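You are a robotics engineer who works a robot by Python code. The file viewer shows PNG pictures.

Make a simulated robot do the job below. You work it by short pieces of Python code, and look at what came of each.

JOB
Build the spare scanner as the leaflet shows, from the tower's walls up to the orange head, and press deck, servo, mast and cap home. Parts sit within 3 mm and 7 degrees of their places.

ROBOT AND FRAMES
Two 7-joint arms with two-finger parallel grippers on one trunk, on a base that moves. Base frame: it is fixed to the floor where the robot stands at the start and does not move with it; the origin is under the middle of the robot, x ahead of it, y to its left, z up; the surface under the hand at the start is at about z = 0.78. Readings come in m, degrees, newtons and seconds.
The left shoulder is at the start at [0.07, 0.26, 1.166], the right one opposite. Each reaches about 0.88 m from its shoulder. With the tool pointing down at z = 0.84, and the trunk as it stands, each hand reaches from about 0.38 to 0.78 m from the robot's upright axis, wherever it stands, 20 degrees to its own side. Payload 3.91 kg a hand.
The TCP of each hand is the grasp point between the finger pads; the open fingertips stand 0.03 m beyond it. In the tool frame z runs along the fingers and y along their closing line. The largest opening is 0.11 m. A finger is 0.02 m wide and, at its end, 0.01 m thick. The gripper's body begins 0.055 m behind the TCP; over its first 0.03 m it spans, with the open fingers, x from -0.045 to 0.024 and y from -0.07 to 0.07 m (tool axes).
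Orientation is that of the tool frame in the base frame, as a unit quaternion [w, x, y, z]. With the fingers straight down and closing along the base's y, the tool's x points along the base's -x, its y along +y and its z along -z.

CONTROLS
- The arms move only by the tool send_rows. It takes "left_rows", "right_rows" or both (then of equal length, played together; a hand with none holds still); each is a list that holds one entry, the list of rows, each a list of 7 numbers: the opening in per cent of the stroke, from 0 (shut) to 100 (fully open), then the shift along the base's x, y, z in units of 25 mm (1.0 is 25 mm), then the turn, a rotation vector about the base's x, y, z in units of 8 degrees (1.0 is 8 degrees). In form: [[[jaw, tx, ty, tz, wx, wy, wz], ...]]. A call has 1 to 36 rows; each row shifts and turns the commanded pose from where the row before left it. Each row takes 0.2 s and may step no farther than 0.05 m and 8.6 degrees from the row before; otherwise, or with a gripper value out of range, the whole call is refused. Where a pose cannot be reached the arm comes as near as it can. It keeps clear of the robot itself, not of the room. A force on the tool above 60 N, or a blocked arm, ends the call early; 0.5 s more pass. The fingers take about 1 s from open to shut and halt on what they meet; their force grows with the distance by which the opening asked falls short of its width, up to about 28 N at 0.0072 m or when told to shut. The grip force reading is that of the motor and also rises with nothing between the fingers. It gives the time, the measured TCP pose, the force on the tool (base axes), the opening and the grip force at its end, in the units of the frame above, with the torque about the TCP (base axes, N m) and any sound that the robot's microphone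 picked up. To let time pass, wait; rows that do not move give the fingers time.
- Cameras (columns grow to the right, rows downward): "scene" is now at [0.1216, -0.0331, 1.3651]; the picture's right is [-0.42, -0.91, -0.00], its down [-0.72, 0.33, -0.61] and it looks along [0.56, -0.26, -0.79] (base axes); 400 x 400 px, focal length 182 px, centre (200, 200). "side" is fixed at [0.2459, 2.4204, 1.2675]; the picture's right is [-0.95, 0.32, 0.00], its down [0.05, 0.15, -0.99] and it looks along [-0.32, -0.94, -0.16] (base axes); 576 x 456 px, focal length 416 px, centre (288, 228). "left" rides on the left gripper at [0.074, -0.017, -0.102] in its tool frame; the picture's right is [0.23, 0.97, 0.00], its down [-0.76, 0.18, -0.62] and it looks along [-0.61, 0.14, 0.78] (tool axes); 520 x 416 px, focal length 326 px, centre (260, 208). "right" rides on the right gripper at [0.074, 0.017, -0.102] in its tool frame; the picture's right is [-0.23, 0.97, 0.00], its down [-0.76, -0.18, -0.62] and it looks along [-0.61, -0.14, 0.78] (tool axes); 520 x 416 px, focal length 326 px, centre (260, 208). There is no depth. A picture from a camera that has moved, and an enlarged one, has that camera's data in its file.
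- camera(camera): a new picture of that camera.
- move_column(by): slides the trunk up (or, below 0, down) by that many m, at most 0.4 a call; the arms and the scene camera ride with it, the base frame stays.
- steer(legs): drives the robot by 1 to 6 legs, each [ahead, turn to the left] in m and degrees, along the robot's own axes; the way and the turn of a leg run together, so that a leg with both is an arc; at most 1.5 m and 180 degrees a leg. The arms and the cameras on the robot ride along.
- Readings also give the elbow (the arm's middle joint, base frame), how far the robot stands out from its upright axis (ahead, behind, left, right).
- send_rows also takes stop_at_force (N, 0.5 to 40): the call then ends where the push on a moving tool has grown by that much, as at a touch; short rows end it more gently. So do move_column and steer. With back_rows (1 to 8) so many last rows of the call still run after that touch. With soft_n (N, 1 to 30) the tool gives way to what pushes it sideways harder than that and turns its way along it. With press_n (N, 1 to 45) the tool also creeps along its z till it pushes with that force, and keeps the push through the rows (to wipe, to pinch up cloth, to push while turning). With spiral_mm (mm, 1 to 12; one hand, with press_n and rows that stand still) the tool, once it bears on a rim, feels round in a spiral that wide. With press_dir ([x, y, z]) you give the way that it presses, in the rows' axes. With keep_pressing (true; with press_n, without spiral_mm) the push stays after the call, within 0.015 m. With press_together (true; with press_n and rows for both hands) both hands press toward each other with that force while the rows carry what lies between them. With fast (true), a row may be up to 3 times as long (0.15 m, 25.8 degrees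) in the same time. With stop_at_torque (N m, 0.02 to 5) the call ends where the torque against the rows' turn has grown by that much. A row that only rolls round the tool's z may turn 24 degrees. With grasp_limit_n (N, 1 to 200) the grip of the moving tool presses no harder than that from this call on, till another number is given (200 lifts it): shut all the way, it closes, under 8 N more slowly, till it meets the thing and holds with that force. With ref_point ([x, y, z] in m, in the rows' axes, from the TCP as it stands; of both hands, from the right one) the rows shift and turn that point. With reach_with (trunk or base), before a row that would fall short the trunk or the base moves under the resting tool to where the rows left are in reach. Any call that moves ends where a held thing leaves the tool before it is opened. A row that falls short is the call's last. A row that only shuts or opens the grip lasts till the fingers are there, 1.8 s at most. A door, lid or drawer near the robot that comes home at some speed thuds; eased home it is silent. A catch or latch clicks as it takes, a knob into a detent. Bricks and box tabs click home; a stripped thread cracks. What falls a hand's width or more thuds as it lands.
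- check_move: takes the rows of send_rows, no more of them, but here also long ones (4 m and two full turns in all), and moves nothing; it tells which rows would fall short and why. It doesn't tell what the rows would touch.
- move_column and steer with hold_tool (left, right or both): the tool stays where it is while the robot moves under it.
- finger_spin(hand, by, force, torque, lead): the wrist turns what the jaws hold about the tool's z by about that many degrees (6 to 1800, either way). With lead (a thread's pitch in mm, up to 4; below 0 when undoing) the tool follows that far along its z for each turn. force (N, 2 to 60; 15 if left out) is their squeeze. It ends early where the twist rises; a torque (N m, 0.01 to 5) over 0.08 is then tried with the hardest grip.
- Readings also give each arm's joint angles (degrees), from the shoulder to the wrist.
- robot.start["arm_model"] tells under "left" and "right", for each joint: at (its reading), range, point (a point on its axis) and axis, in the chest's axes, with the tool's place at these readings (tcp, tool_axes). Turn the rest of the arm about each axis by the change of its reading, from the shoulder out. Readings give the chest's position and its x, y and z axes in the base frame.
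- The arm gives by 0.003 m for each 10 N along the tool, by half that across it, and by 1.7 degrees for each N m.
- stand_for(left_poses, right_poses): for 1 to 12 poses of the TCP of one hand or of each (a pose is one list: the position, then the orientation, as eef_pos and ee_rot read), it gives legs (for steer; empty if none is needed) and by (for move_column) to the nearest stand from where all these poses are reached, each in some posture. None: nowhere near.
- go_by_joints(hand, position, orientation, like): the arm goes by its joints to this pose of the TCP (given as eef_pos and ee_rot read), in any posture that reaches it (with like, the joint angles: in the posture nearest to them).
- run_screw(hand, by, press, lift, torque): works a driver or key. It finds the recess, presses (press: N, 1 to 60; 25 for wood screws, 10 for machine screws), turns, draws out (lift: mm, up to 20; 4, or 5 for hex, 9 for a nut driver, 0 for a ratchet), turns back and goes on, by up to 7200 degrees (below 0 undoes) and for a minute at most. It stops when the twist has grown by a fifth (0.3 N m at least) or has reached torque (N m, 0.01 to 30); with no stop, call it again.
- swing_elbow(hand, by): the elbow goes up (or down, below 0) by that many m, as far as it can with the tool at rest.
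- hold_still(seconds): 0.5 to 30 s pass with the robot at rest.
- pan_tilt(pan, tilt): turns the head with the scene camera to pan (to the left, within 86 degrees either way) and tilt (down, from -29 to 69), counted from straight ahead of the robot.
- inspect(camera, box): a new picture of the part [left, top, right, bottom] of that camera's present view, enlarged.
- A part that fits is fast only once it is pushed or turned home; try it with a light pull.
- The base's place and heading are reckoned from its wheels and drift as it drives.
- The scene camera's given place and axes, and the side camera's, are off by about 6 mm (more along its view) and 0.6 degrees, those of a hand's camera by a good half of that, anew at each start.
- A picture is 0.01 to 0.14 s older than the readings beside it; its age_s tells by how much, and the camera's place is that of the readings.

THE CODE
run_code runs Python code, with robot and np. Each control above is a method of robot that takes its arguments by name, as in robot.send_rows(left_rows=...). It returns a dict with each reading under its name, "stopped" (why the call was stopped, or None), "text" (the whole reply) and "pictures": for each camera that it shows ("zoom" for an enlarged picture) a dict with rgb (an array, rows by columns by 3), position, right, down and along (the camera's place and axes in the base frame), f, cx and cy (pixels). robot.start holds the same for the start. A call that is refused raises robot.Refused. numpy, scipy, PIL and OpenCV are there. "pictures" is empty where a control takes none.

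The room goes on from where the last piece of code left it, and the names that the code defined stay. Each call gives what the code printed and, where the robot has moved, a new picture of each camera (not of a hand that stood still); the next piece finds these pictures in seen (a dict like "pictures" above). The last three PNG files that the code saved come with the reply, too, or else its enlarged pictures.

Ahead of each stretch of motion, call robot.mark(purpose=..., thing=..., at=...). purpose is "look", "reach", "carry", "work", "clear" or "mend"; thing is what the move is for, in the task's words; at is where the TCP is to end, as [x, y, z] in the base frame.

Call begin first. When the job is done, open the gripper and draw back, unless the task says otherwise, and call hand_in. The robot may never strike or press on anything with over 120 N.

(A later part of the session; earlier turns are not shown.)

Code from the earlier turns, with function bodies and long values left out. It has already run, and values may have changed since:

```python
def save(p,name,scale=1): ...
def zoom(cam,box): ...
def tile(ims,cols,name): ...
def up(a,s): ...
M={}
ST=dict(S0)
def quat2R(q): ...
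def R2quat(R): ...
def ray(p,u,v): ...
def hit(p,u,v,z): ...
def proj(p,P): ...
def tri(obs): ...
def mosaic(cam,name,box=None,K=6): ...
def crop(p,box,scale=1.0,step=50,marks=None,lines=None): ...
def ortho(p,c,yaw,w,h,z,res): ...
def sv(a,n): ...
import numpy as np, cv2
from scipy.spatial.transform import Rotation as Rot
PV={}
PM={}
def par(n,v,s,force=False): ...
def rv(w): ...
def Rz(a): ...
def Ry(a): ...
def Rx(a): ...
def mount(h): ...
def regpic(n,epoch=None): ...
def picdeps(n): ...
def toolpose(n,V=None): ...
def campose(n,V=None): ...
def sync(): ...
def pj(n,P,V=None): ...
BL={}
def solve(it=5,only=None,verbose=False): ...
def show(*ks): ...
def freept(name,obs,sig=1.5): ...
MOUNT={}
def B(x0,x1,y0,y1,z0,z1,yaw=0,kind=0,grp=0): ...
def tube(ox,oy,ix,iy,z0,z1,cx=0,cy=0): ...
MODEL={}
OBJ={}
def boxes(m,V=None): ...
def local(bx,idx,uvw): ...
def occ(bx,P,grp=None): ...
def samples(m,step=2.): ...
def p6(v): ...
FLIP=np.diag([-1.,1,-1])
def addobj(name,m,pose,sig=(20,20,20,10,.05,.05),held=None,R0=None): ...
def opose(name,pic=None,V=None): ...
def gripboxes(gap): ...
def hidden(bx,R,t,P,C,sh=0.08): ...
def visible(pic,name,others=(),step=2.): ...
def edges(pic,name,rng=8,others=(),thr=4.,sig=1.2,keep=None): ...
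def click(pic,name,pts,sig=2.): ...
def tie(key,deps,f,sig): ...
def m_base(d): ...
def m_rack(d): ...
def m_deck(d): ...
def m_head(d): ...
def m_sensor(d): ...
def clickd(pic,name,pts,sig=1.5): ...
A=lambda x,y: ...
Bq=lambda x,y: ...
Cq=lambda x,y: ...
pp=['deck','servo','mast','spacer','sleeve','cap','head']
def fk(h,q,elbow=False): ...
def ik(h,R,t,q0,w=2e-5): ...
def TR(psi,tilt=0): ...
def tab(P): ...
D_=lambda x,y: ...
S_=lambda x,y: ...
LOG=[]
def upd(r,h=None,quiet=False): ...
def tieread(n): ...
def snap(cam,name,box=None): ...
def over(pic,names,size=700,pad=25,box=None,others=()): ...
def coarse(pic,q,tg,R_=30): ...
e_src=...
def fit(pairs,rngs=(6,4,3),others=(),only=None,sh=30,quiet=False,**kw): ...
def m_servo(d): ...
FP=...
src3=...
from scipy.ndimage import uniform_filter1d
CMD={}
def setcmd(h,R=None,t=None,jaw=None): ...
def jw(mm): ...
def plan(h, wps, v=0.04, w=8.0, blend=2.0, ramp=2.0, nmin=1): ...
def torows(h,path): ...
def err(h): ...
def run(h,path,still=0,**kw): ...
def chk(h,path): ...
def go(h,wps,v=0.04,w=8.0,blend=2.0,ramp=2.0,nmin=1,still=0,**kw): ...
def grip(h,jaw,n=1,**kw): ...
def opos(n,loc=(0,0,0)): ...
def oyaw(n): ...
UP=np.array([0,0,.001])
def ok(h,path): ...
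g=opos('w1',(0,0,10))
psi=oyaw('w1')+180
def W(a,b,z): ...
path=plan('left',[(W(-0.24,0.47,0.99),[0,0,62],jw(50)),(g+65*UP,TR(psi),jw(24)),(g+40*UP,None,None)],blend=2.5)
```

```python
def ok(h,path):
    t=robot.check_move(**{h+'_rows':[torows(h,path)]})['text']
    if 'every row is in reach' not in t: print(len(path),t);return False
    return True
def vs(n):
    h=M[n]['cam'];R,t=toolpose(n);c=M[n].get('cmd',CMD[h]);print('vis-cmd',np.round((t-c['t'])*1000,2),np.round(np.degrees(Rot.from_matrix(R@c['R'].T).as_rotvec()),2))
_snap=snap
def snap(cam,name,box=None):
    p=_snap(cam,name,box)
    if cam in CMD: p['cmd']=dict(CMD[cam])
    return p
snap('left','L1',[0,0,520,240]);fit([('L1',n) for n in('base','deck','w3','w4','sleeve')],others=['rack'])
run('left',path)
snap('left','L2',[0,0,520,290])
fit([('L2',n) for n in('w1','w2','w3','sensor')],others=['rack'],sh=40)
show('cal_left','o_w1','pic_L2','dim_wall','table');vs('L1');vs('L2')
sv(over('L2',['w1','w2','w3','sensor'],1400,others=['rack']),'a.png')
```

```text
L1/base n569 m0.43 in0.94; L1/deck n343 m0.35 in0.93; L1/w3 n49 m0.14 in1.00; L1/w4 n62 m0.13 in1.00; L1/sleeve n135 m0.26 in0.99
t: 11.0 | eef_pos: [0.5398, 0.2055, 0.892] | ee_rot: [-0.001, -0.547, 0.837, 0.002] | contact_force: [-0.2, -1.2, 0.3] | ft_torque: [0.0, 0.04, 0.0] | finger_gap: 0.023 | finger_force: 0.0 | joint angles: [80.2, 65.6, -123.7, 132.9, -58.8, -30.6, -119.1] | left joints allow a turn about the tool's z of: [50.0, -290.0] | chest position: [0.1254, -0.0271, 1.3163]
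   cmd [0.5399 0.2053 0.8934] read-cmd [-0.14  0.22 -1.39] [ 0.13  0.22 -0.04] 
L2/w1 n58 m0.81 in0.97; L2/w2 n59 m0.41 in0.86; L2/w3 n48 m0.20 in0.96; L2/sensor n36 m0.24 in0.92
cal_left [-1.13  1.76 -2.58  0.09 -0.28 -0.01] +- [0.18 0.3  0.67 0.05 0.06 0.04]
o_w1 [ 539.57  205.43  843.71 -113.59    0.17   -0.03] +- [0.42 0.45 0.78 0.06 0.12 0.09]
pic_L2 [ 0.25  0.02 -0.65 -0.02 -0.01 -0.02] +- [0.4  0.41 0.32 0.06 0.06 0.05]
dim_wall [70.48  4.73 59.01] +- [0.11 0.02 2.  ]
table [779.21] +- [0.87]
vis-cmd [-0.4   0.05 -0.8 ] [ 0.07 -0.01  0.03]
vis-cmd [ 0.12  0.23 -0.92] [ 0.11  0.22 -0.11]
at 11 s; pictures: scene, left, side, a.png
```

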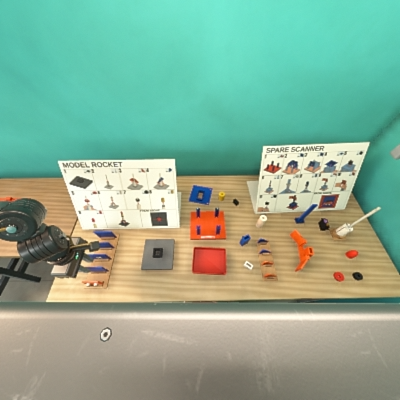

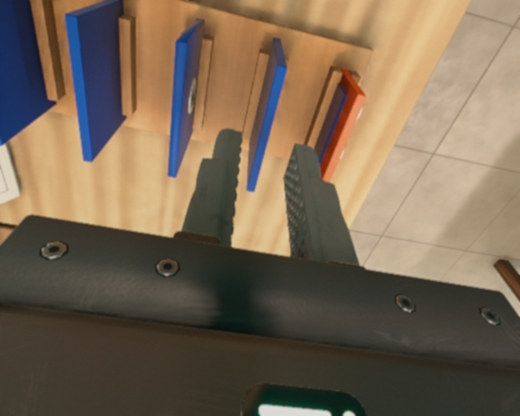

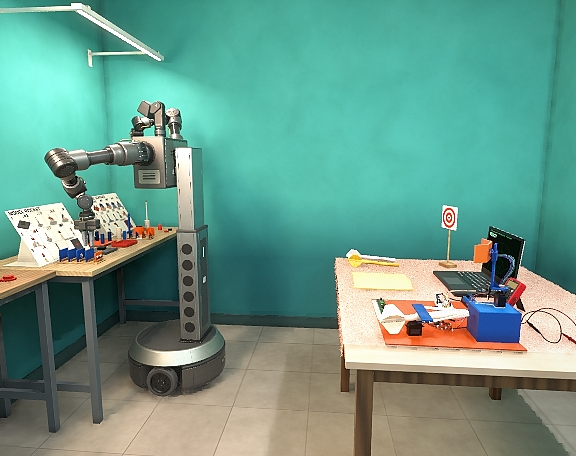

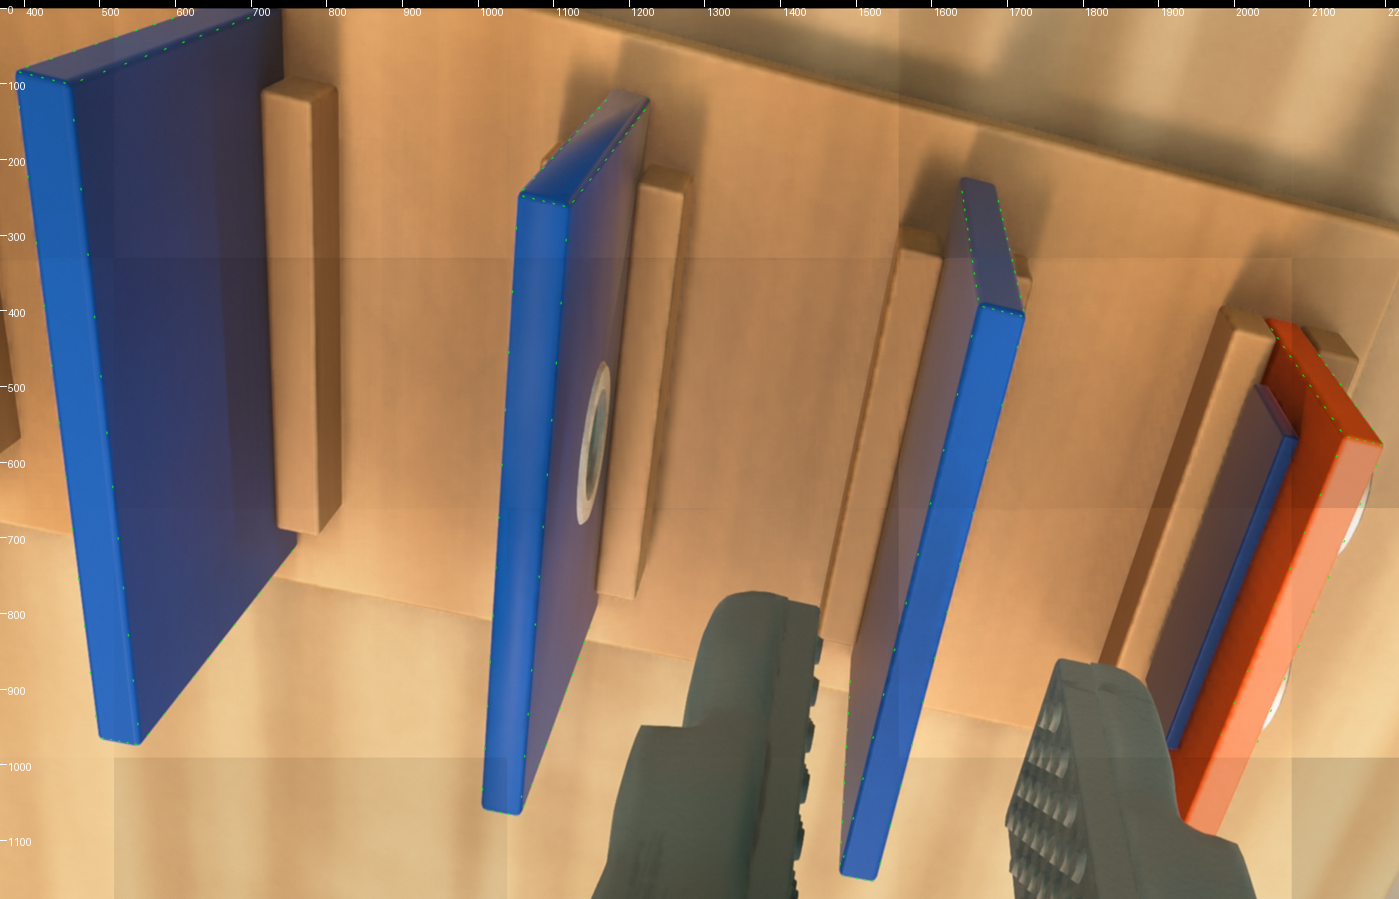

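```python
src4=r'''
def bevdirs(pic,name,I,U):
    bx=boxes(OBJ[name]['m']);R,t=opose(name,pic);C=(campose(pic)[1]-t)@R*1000;P=local(bx,I,U);E=np.zeros_like(P);w=np.ones(len(P))
    for k in range(len(P)):
        if bx[I[k],7]!=0: continue
        ax=np.where(abs(abs(U[k])-1)<1e-9)[0];Q=Rz(bx[I[k],6]);n1,n2=Q[:,ax[0]]*U[k,ax[0]],Q[:,ax[1]]*U[k,ax[1]];v=C-P[k]
        if n1@v>0 and n2@v>0: m=(n1+n2)/2**.5;w[k]=.35
        else:
            m=np.cross(np.cross(n1,n2),v);m/=np.linalg.norm(m);m*=np.sign(m@(n1+n2))
        E[k]=m-n1-n2
    return E,w
'''
exec(src4)
e2=e_src.replace("    def f(V):","    E,wt=bevdirs(pic,name,I,U);par('bev_'+m,[.4],[.3])\n    def f(V):").replace("local(boxes(m,V),I,U)/1000","(local(boxes(m,V),I,U)+E*V['bev_'+m][0])/1000").replace("'dim_'+m]","'dim_'+m,'bev_'+m]").replace("q=qm)","q=qm,w=wt,others=list(others),keep=keep)")
exec(e2)
MODEL['wall']=lambda d:[B(-d[0]/2,d[0]/2,-d[1]/2,d[1]/2,-d[2],0)]
PV['o_rack'][:4]=[*(opos('w1',(0,-45,-59.5))*1000),oyaw('w1')]
snap('scene','S2',[60,170,360,300])
fit([('S2',n) for n in ['base']+pp],others=['rack'],quiet=True)
def refit(sel=lambda k:True,rng=3):
    for k in [k for k in BL if k[0]=='e' and sel(k)]:
        edges(k[2],k[1],rng if M[k[2]]['cam'] in MOUNT else 2,BL[k].get('others',['rack','w1','w2','w3','w4','base']),keep=BL[k].get('keep'))
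    solve(4)
refit();refit()
OFFN={'left':'off_left0','right':'off_right0'}
def tiecmd(n,sig=(.35,.15)):
    p=M[n];h=p['cam'];c=p['cmd'];o=OFFN[h];par(o,np.zeros(6),[1,1,1,.2,.2,.2])
    def f(V):
        R,t=toolpose(n,V);E=R@c['R'].T
        return np.r_[((t-c['t'])*1000-V[o][:3])/sig[0],(np.degrees([E[2,1],E[0,2],E[1,0]])-V[o][3:])/sig[1]]
    tie('cmd_'+n,['pic_'+n,o],f,1)
tiecmd('L1');tiecmd('L2');solve(3)
show(*[k for k in PV if k[:2] in('ca','di','ta','be','of')],'o_w1','o_base');vs('L2')
sv(over('S2',['base']+pp,1400),'a.png')
```

```text
cal_scene [ 0.26 -3.59 -4.75 -0.61 -0.15 -0.17] +- [0.68 0.77 0.73 0.08 0.07 0.07]
cal_side [-0.47 -1.97 -5.65 -0.05 -0.2  -0.03] +- [2.78 2.39 3.16 0.04 0.05 0.11]
cal_left [-1.1   1.77 -2.66  0.09 -0.29 -0.  ] +- [0.18 0.3  0.63 0.05 0.05 0.04]
cal_right [-2.7  -0.08  4.19 -0.13 -0.35 -0.13] +- [0.19 0.31 0.65 0.06 0.06 0.05]
dim_base [149.98 130.16  39.98  15.71  59.95   5.53   4.01  42.    11.     0.  ] +- [0.17 0.18 0.02 0.07 0.18 0.13 0.15 0.   0.   0.  ]
dim_wall [70.82  4.89 59.15] +- [0.15 0.07 0.19]
dim_rack [ 80.  -20.  200.   56.    6.   10.    5.6  45. ] +- [3. 3. 3. 0. 0. 0. 0. 0.]
dim_deck [99.64  4.49 55.7  29.7  40.84 20.68 10.92  9.98 41.96  3.32] +- [0.18 0.2  0.28 0.21 0.37 0.23 0.2  0.15 0.11 0.1 ]
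dim_servo [39.43 19.74 37.44 53.82  8.26  2.46 -9.97  5.11  9.85 18.98  9.91] +- [0.18 0.16 0.24 0.2  0.25 0.36 0.16 0.22 0.38 0.24 0.29]
dim_mast [ 19.79   7.72 125.89  33.84  23.99  13.3 ] +- [0.12 0.15 0.27 0.13 0.16 0.23]
dim_spacer [29.83 17.9  20.53  8.29 13.44] +- [0.21 0.33 0.44 0.36 0.54]
dim_sleeve [29.74 17.93 20.37  8.45 61.33] +- [0.21 0.12 0.27 0.16 0.29]
dim_cap [27.33 15.5  23.14] +- [0.18 0.09 0.22]
dim_head [ 29.53  17.56  20.61   8.56  39.46  24.62  38.36 -21.99  11.45  51.51   5.32   3.75   5.17  36.24  46.17   1.66] +- [0.37 0.35 0.72 0.5  0.51 0.19 0.24 0.24 0.3  0.45 0.46 0.52 0.88 1.99 1.26 1.9 ]
dim_sensor [55.6   5.09 46.92] +- [0.3  0.15 0.37]
table [779.43] +- [0.87]
bev_base [0.18] +- [0.16]
bev_deck [0.16] +- [0.21]
bev_servo [0.56] +- [0.23]
bev_mast [0.5] +- [0.19]
bev_spacer [0.26] +- [0.28]
bev_sleeve [0.31] +- [0.25]
bev_cap [0.28] +- [0.22]
bev_head [0.11] +- [0.26]
bev_wall [0.45] +- [0.16]
bev_sensor [0.38] +- [0.27]
off_left0 [-0.15  0.06 -0.75  0.08  0.08 -0.03] +- [0.35 0.35 0.33 0.1  0.1  0.1 ]
o_w1 [ 539.34  205.24  844.11 -113.59   -0.03   -0.03] +- [0.36 0.42 0.74 0.07 0.12 0.09]
o_base [ 540.65 -253.25  794.74 -113.67    0.     -0.  ] +- [0.4  0.29 0.8  0.05 0.04 0.04]
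vis-cmd [-0.06  0.1  -0.86] [ 0.13  0.2  -0.11]
at 11 s; pictures: a.png
```

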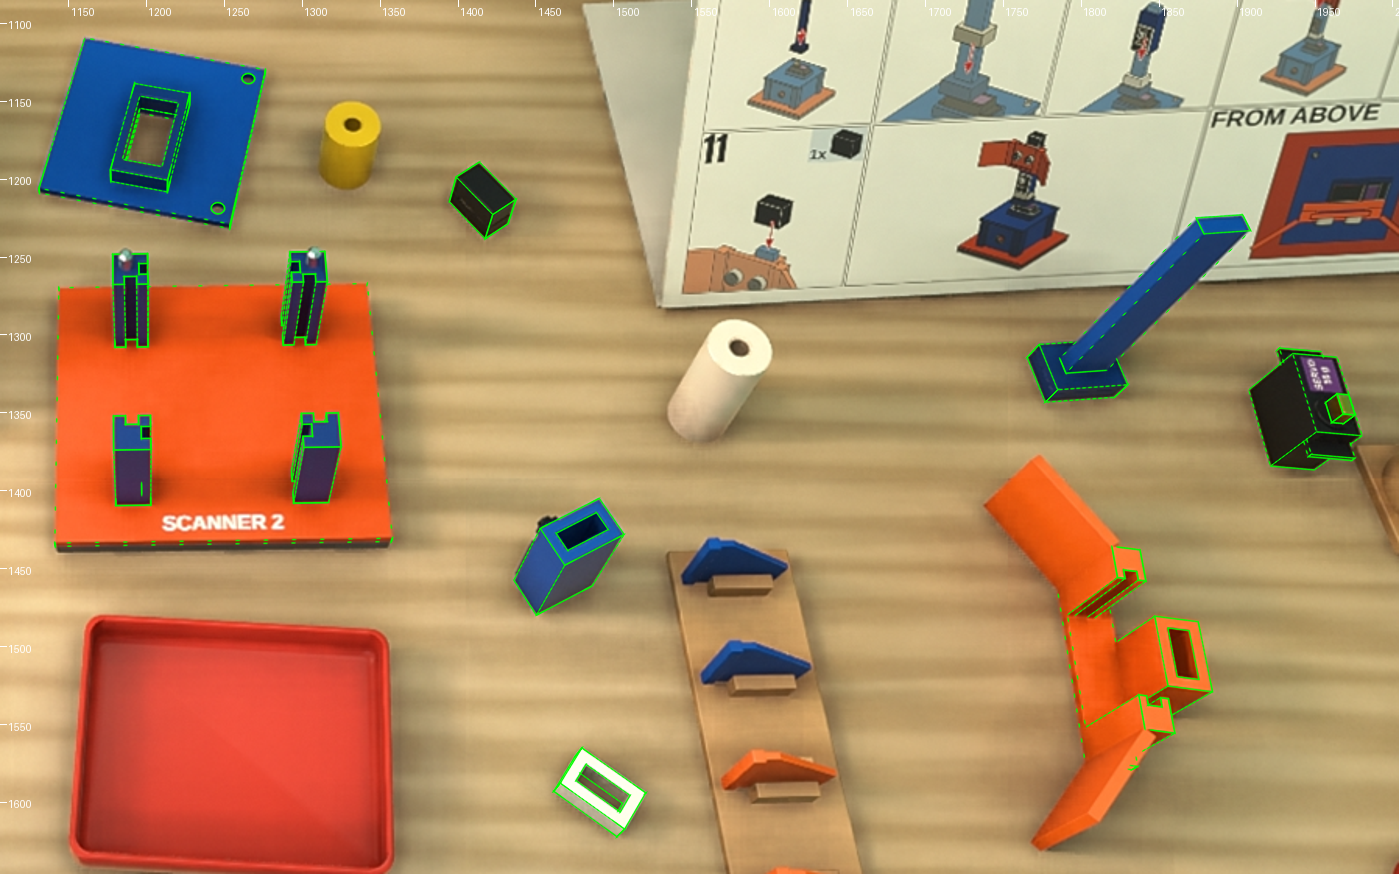

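```python
def aim(pic,R,t):
    Rv,tv=toolpose(pic);c=M[pic]['cmd'];return R@Rv.T@c['R'],t-tv+c['t']
R_,t_=aim('L2',TR(oyaw('w1')+180),opos('w1',(0,0,10)))
path=plan('left',[(t_,R_,jw(17))],v=0.02)
path+=[(t_,R_,0.)]
run('left',path,still=1)
snap('left','L3',[90,0,420,280])
def hold(name,pic,src=None,sig=(3,1,3,1,2,1),R0=None):
    src=src or name;h=M[pic]['cam'];Rt,tt=toolpose(pic);R,t=opose(src,pic)
    Rt=Rt@(FLIP if R0 is None else R0);Rl=Rt.T@R
    addobj(name+'_h',OBJ[src]['m'],[*(Rt.T@(t-tt)*1000),np.degrees(np.arctan2(Rl[1,0],Rl[0,0]))],sig,held=h,R0=R0)
fit([('L3',n) for n in('w2','sensor')],others=['rack','w1'])
hold('w1','L3');show('o_w1_h')
fit([('L3','w1_h')],others=['rack']);tiecmd('L3');solve(2)
show('o_w1_h');vs('L3')
sv(over('L3',['w1_h','w2','sensor'],1200,others=['rack']),'a.png')
```

```text
t: 13.1 | eef_pos: [0.5396, 0.2071, 0.8536] | ee_rot: [0.001, -0.549, 0.836, -0.001] | contact_force: [-0.8, -0.2, 0.0] | mean force: [-0.13, -0.18, 0.19] | ft_torque: [0.01, 0.09, -0.02] | finger_gap: 0.0042 | finger_force: 28.4 | joint angles: [73.3, 64.0, -123.4, 127.1, -51.9, -33.4, -125.0] | left joints allow a turn about the tool's z of: [40.0, -290.0] | chest position: [0.1253, -0.0272, 1.3163]
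   cmd [0.5394 0.2051 0.855 ] read-cmd [ 0.21  1.96 -1.37] [0.1  0.04 0.06] 
L3/w2 n47 m0.15 in0.70; L3/sensor n46 m0.28 in0.87
o_w1_h [ -0.63   0.38  -9.92 179.88   0.     0.  ] +- [3. 1. 3. 1. 2. 1.]
L3/w1_h n36 m0.47 in0.94
o_w1_h [ -1.42  -0.39  -7.47 179.86   0.05  -0.1 ] +- [0.49 0.27 1.42 0.24 0.12 0.18]
vis-cmd [ 0.17  0.59 -0.91] [0.11 0.06 0.03]
at 13 s; pictures: scene, left, side, a.png
```

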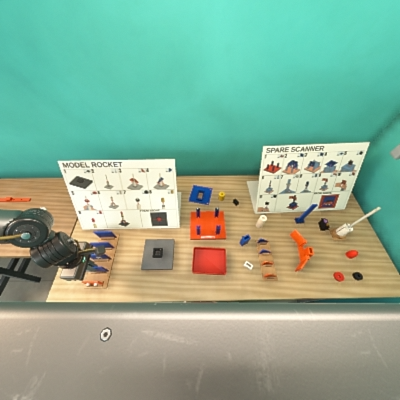

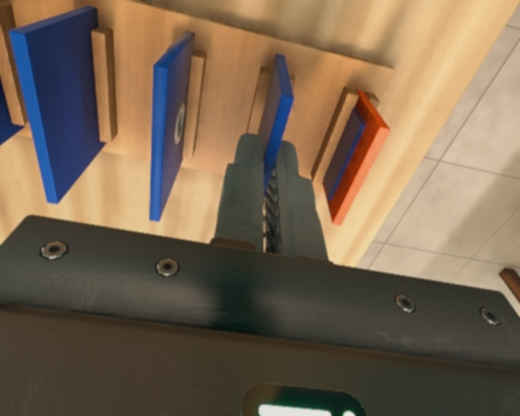

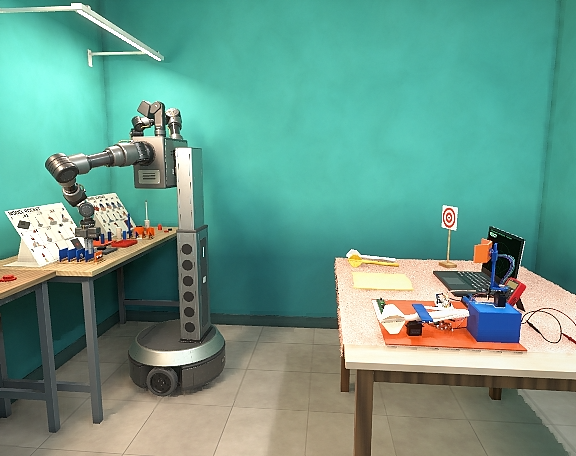

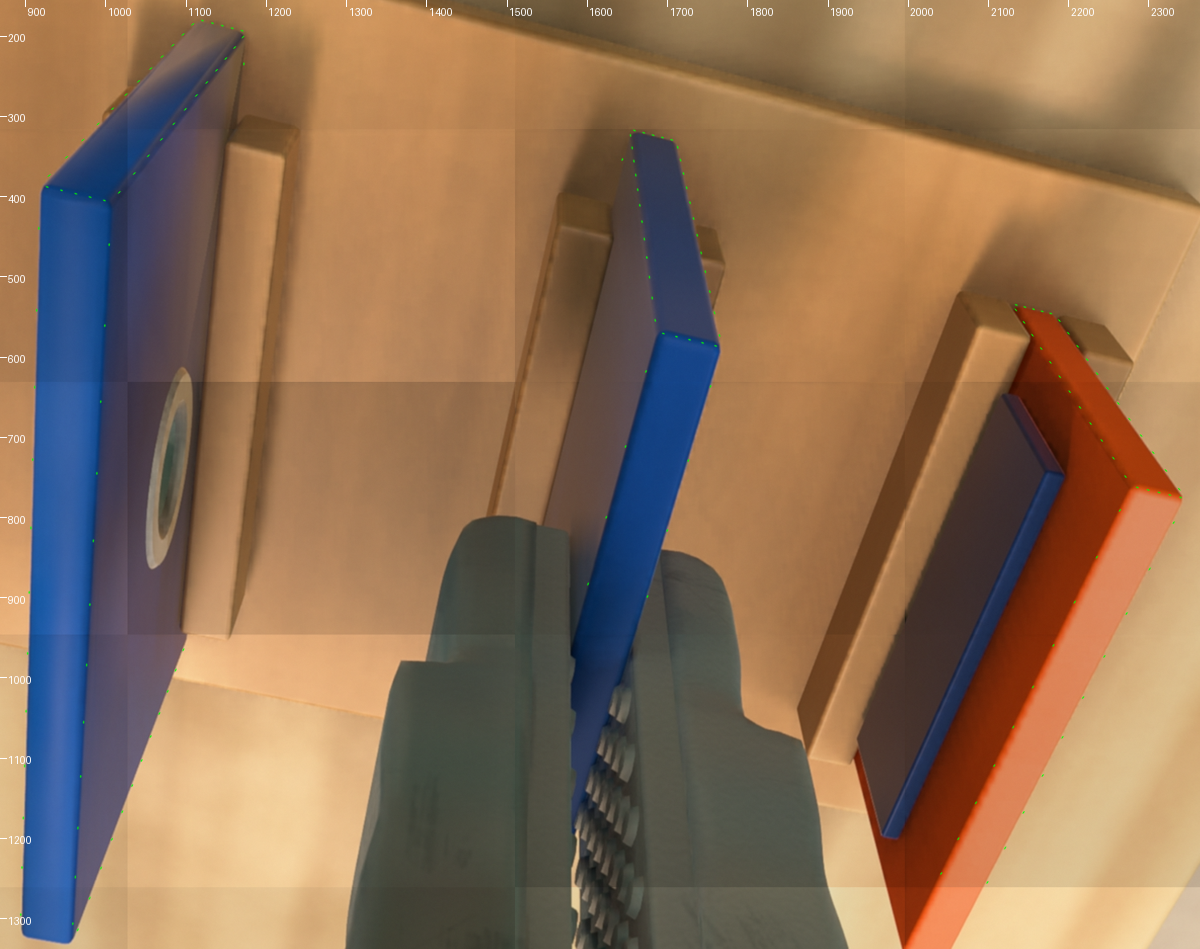

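```python
def hold(name,pic,src=None,sig=(2,.2,3,.3,1,1),R0=None,others=('rack',),ymid=True):
    src=src or name;h=M[pic]['cam'];Rt,tt=toolpose(pic);R,t=opose(src,pic)
    Rt=Rt@(FLIP if R0 is None else R0);Rl=Rt.T@R;n=name+'_h'
    addobj(n,OBJ[src]['m'],[*(Rt.T@(t-tt)*1000),np.degrees(np.arctan2(Rl[1,0],Rl[0,0]))],sig,held=h,R0=R0)
    if ymid: PM['o_'+n][1]=0
    PM['o_'+n][3]=round(PV['o_'+n][3]/90)*90
    tie('z_'+n,['o_'+n,'o_'+src,'pic_'+pic],lambda V:(opose(n,pic,V)[1][2]-opose(src,pic,V)[1][2])*1000,.1)
    fit([(pic,n)],others=others);show('o_'+n)
hold('w1','L3')
def toolfor(n,R,t):
    Rl,tl=p6(PV['o_'+n]);Rt=R@Rl.T;return Rt@OBJ[n]['R0'].T,t-Rt@tl
def wallpose(slot,dz,yaw):
    return Rz(oyaw('base')+yaw),opos('base',(*slot,PV['dim_wall'][2]+dz))
slot=(-40,0);yw=90
Rg,tg=toolfor('w1_h',*wallpose(slot,64,yw));print(Rot.from_matrix(Rg@FLIP).as_rotvec(degrees=True),tg)
tg=tg-PV[OFFN['left']][:3]/1000
c=CMD['left']['t']
path=plan('left',[(c+78*UP,None,None),(W(-0.24,0.51,0.955),[0,0,45],None),(tg+32*UP,Rg,None),(tg,None,None)],v=0.035,blend=1.5)
print(np.array([tab(p[0]) for p in path]))
if ok('left',path):
    robot.mark(purpose='carry',thing='plain wall, into the left grooves',at=list(map(float,tg-64*UP)))
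    run('left',path)
    snap('left','L4',[0,0,440,270]);tiecmd('L4')
    fit([('L4','base'),('L4','w1_h')])
    vs('L4');show('o_w1_h','o_base','cal_left')
    sv(over('L4',['w1_h','base'],1400),'a.png')
```

```text
L3/w1_h n36 m0.57 in0.78
o_w1_h [ -0.7    0.05  -9.88 179.93  -0.12   0.18] +- [0.3  0.12 0.64 0.18 0.1  0.11]
[  0.2796   0.1167 156.4294] [ 0.5559 -0.2162  0.9278]
[[-0.406  0.41   0.856]
 [-0.406  0.41   0.866]
 [-0.406  0.41   0.898]
 [-0.401  0.413  0.927]
 [-0.377  0.427  0.937]
 [-0.348  0.445  0.941]
 [-0.319  0.463  0.945]
 [-0.289  0.48   0.948]
 [-0.26   0.498  0.952]
 [-0.23   0.514  0.955]
 [-0.198  0.527  0.956]
 [-0.165  0.54   0.957]
 [-0.133  0.553  0.958]
 [-0.101  0.566  0.959]
 [-0.069  0.579  0.96 ]
 [-0.039  0.591  0.958]
 [-0.027  0.596  0.939]
 [-0.027  0.596  0.929]
 [-0.027  0.596  0.929]]
t: 17.4 | eef_pos: [0.556, -0.2153, 0.9281] | ee_rot: [0.003, 0.978, -0.206, -0.003] | contact_force: [1.2, -0.5, -0.5] | ft_torque: [-0.01, -0.04, -0.02] | finger_gap: 0.0042 | finger_force: 28.9 | joint angles: [87.6, -1.0, -113.2, 89.2, -66.4, -1.9, 1.3] | left joints allow a turn about the tool's z of: [190.0, -170.0] | chest position: [0.1263, -0.0293, 1.317]
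   cmd [ 0.5561 -0.2165  0.9286] read-cmd [-0.08  1.22 -0.55] [-0.23  0.19 -0.22] 
L4/base n370 m0.60 in0.84; L4/w1_h n42 m0.55 in0.74
vis-cmd [ 0.08  0.19 -0.1 ] [-0.19  0.08 -0.21]
o_w1_h [ -0.93   0.01  -9.57 180.    -0.01   0.2 ] +- [0.22 0.1  0.55 0.11 0.06 0.1 ]
o_base [ 540.15 -253.14  794.91 -113.67    0.01   -0.02] +- [0.25 0.23 0.58 0.05 0.04 0.04]
cal_left [-1.14  1.88 -3.18  0.11 -0.28  0.02] +- [0.15 0.28 0.46 0.04 0.04 0.04]
at 17 s; pictures: scene, left, side, a.png
```

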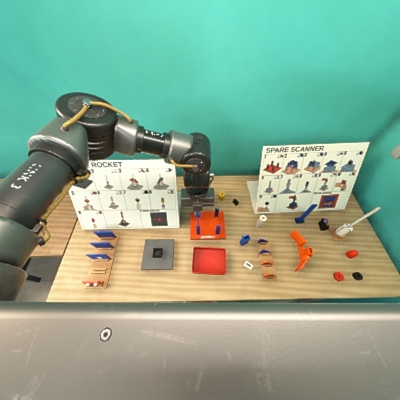

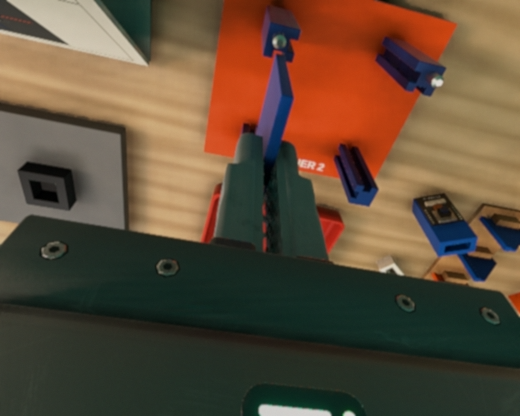

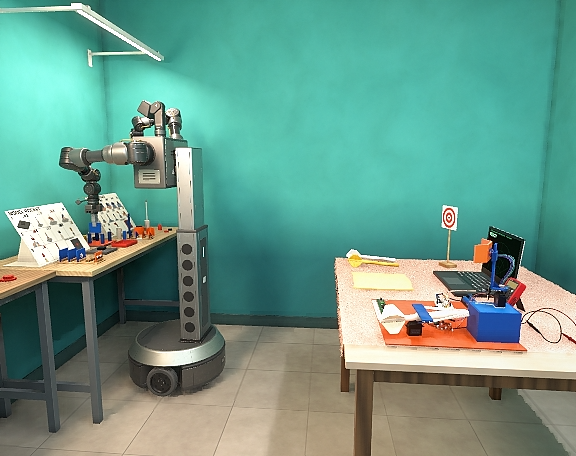

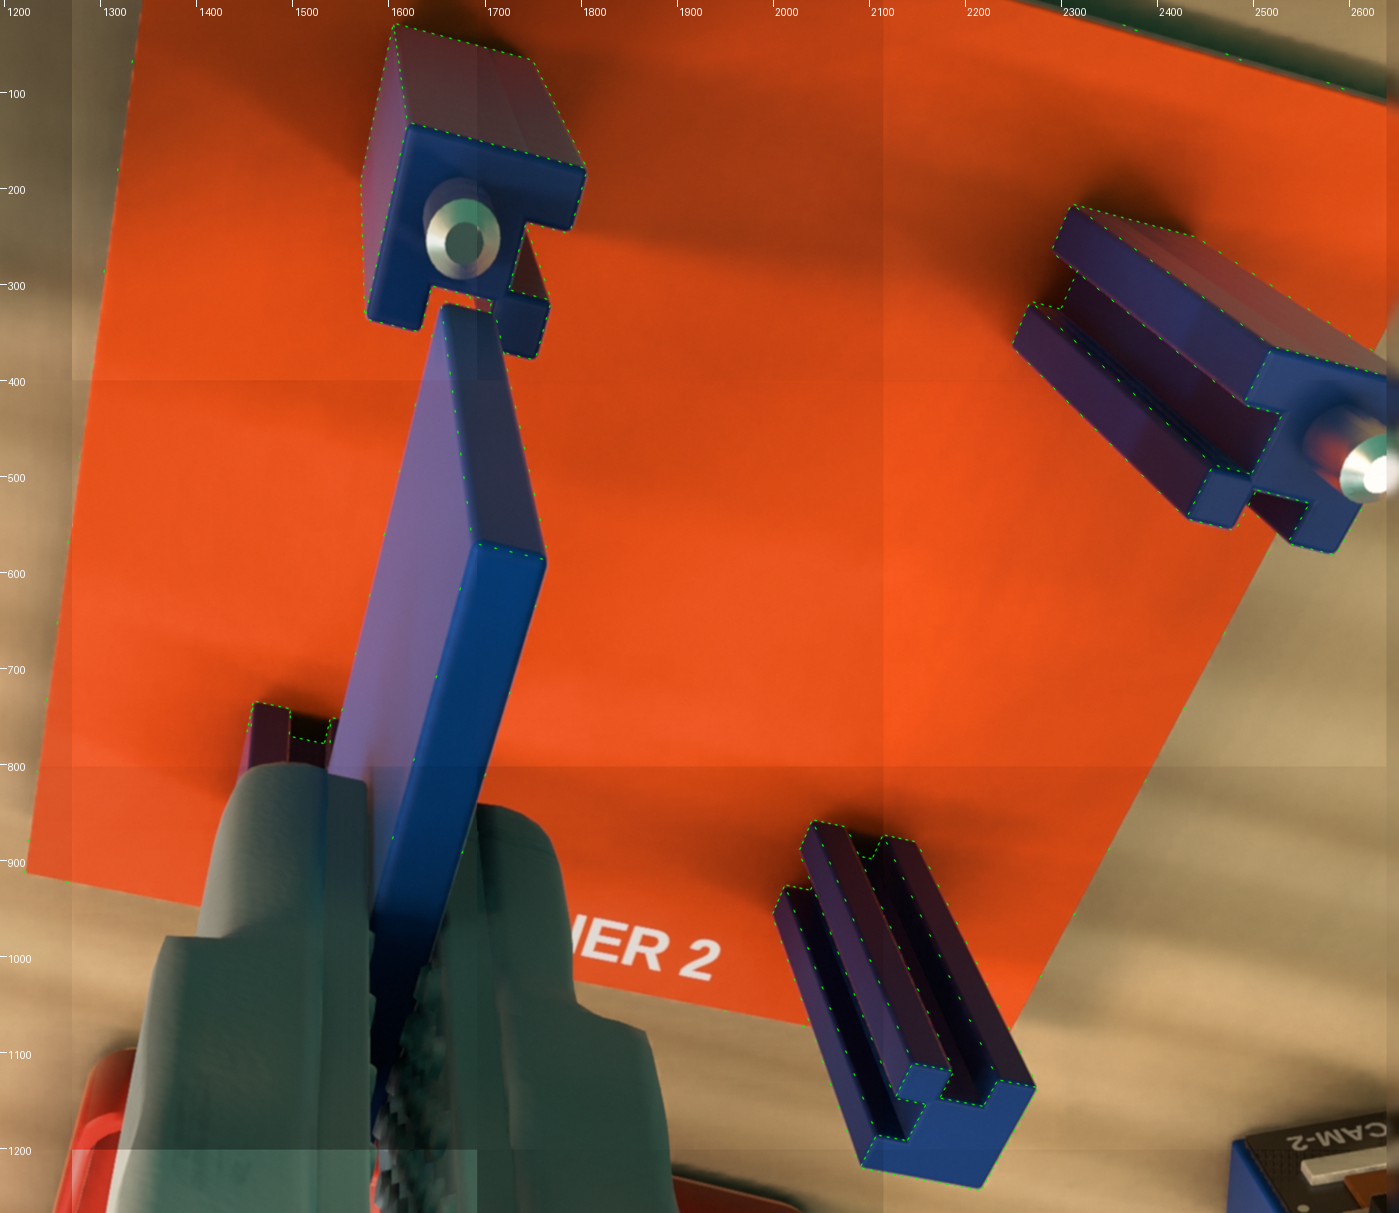

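```python
def rel(n,ref,pic,pts=((0,0,0),)):
    R,t=opose(n,pic);Rb,tb=opose(ref,pic);Q=Rb.T@R;yw=np.degrees(np.arctan2(Q[1,0],Q[0,0]))
    print('rel',n,'in',ref,'yaw %.2f'%yw,'lean',np.round(np.degrees(Q[:2,2]),2),*[np.round(Rb.T@(R@np.array(p)/1000+t-tb)*1000,2) for p in pts])
WB=lambda:[(-35.4,0,-PV['dim_wall'][2]),(35.4,0,-PV['dim_wall'][2])]
rel('w1_h','base','L4',WB());show('dim_base','dim_wall')
R1,t1=aim('L4',*toolfor('w1_h',*wallpose(slot,62.5,yw)))
print(t1-CMD['left']['t'])
path=[(t1,R1,0.),(t1-1.5*UP,R1,0.),(t1-3.5*UP,R1,0.),(t1-6*UP,R1,0.)]+[(t1-d*UP,R1,0.) for d in(10,15,20,25,30,35,40,45,50,55,59,61.5,62.5)]
r=run('left',path,still=2,stop_at_force=6)
```

```text
rel w1_h in base yaw 89.90 lean [-0.33 -0.01] [-39.83 -34.59  65.03] [-39.7   36.21  65.04]
dim_base [149.93 130.2   39.97  15.75  59.99   5.49   3.91  42.    11.     0.  ] +- [0.15 0.16 0.02 0.06 0.14 0.09 0.08 0.   0.   0.  ]
dim_wall [70.68  4.89 59.03] +- [0.14 0.07 0.18]
[-0.0008  0.0002 -0.0025]
t: 19.1 | eef_pos: [0.5563, -0.215, 0.9215] | ee_rot: [-0.002, 0.979, -0.202, -0.001] | contact_force: [-0.8, -0.8, 0.0] | ft_torque: [-0.09, 0.01, -0.02] | finger_gap: 0.0042 | finger_force: 28.4 | joint angles: [86.9, -1.5, -113.6, 88.2, -66.5, -2.2, 1.3] | left joints allow a turn about the tool's z of: [190.0, -170.0] | chest position: [0.126, -0.0288, 1.317] | stopped in row 6 (left hand): the force on the tool changed by as much as was asked; the commanded pose now lies on the row's line, as far along as the tool got
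   cmd [ 0.5553 -0.2163  0.8636] read-cmd [ 1.02  1.35 57.88] [-0.01 -0.04  0.15] STOPPED: stopped in row 6 (left hand): the force on the tool changed by as much as was asked; the commanded pose now lies on the row's line, as far along as the tool got
at 19 s; pictures: scene, left, side
```

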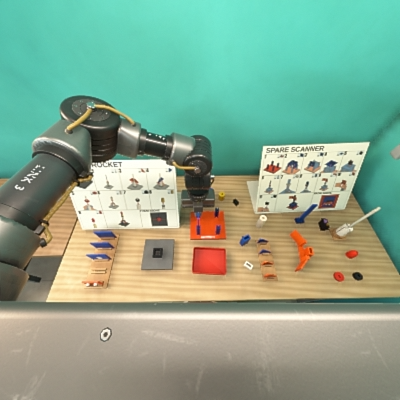

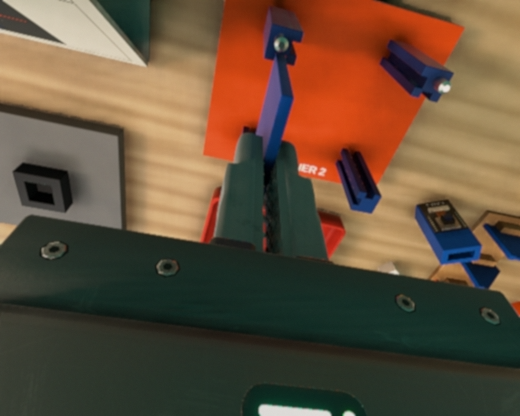

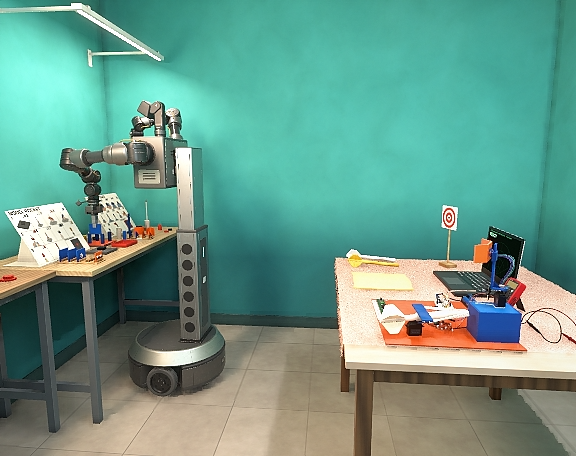

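```python
NOFF=[0]
def restop(h):
    # after a stop on a vertical line: keep x, y and turn, take z from the reading
    old=OFFN[h];NOFF[0]+=1;new='off_%s%d'%(h,NOFF[0]);par(old,np.zeros(6),[1,1,1,.2,.2,.2]);par(new,PV[old],[1,1,2,.2,.2,.2]);OFFN[h]=new
    t=CMD[h]['t'].copy();t[2]=ST[h+'_eef_pos'][2]-PV[old][2]/1000;CMD[h]['t']=t
    tie(new,[old,new],lambda V:(V[new]-V[old])[[0,1,3,4,5]]/[.2,.2,.05,.05,.05],1)
restop('left')
snap('left','L5',[180,0,440,230]);tiecmd('L5')
addobj('w1_h2','wall',PV['o_w1_h'],(.5,.1,.5,.2,.3,1),held='left')
fit([('L5','base'),('L5','w1_h2')])
vs('L5');show('o_w1_h','o_w1_h2','o_base');rel('w1_h2','base','L5',WB());rel('w1_h','base','L4',WB())
snap('scene','S5',[170,170,235,235]);M['S5']['hand_left']='L5'
snap('side','D5',[60,180,150,250]);M['D5']['hand_left']='L5';M['D5']['epoch']='A'
tile([crop(M['L5'],[1550,230,1830,480],2.5),crop(M['L4'],[1550,230,1830,480],2.5),crop(M['S5'],[1130,1220,1270,1400],3.5),crop(M['D5'],[510,1320,650,1440],5)],2,'a.png')
```

```text
L5/base n358 m0.68 in0.84; L5/w1_h2 n41 m0.65 in0.93
vis-cmd [ 0.43  0.04 -0.41] [-0.05  0.02  0.16]
o_w1_h [ -0.9    0.05  -9.72 180.01  -0.01   0.2 ] +- [0.2  0.09 0.49 0.11 0.06 0.09]
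o_w1_h2 [ -1.01  -0.    -9.48 180.     0.03   0.09] +- [0.2  0.08 0.42 0.13 0.07 0.2 ]
o_base [ 540.23 -252.99  794.74 -113.68   -0.01   -0.02] +- [0.22 0.21 0.51 0.04 0.03 0.04]
rel w1_h2 in base yaw 90.37 lean [0.11 0.13] [-39.74 -35.06  58.56] [-40.2   35.74  58.4 ]
rel w1_h in base yaw 89.91 lean [-0.32 -0.01] [-39.81 -34.56  65.07] [-39.7   36.24  65.08]
at 19 s; pictures: a.png
```

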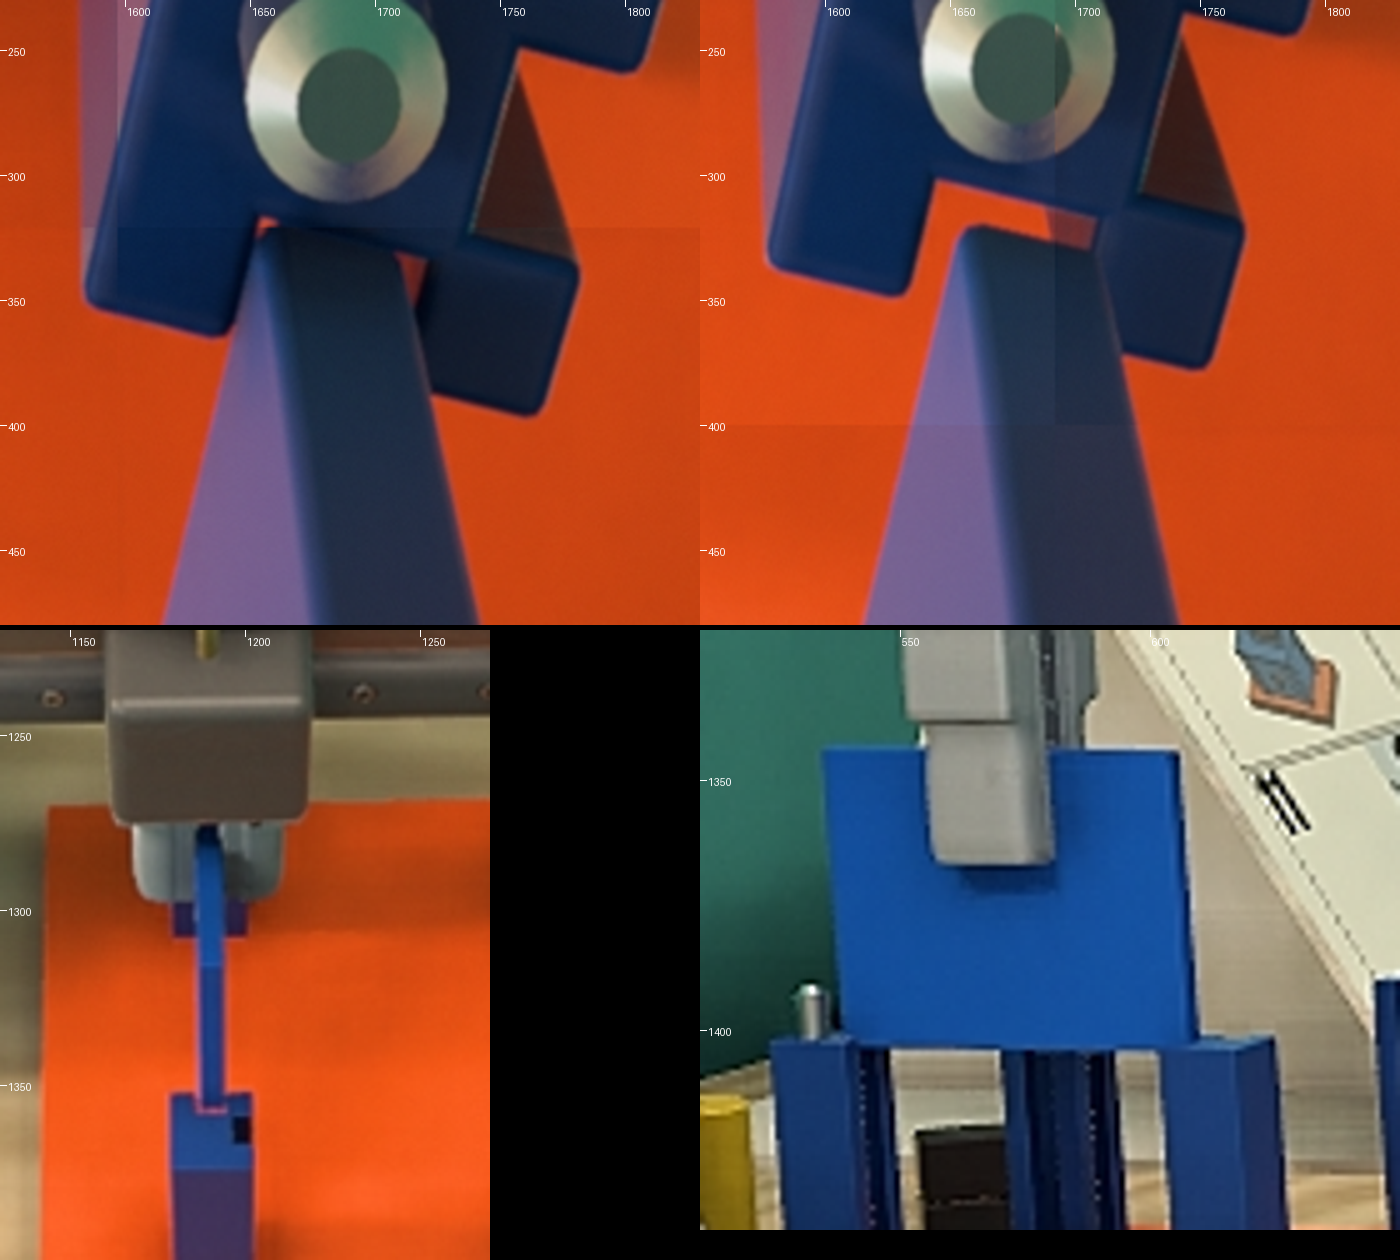

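```python
R1,t1=aim('L5',*toolfor('w1_h2',*wallpose(slot,58.5,yw)))
print(t1-CMD['left']['t'])
path=[(t1-d*UP,R1,0.) for d in(0,1,2.5,5,8,12,17,22,27,32,37,42,47,52,55.5,57.5,58.5)]
r=run('left',path,still=2,stop_at_force=6)
if r['stopped']: restop('left')
snap('left','L6',[180,0,440,250]);tiecmd('L6')
addobj('w1_h3','wall',PV['o_w1_h2'],(.5,.1,.5,.2,.3,1),held='left')
fit([('L6','base'),('L6','w1_h3')])
vs('L6');show('o_w1_h3','o_base');rel('w1_h3','base','L6',WB())
sv(over('L6',['w1_h3','base'],1100),'a.png')
```

```text
[-0.0004  0.0003  0.    ]
t: 23.1 | eef_pos: [0.5549, -0.215, 0.8644] | ee_rot: [-0.001, 0.978, -0.208, -0.001] | contact_force: [0.4, 0.0, -0.2] | mean force: [0.1, -0.17, 0.1] | ft_torque: [-0.01, 0.01, 0.04] | finger_gap: 0.0042 | finger_force: 27.9 | joint angles: [80.7, -3.0, -117.1, 81.2, -62.5, -5.1, -3.8] | left joints allow a turn about the tool's z of: [180.0, -180.0] | chest position: [0.1266, -0.0289, 1.317]
   cmd [ 0.5549 -0.216   0.8636] read-cmd [0.   1.   0.77] [ 0.03  0.03 -0.18] 
L6/base n217 m0.58 in0.83; L6/w1_h3 n13 m0.10 in1.00
vis-cmd [ 0.34 -0.1   0.64] [ 0.02  0.08 -0.02]
o_w1_h3 [ -1.13  -0.02  -9.51 180.     0.04   0.11] +- [0.23 0.08 0.43 0.16 0.09 0.84]
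o_base [ 540.17 -252.92  794.82 -113.69   -0.01   -0.02] +- [0.2  0.19 0.48 0.04 0.03 0.03]
rel w1_h3 in base yaw 89.84 lean [0.03 0.09] [-39.93 -35.37   1.  ] [-39.73  35.43   0.89]
at 23 s; pictures: scene, left, side, a.png
```

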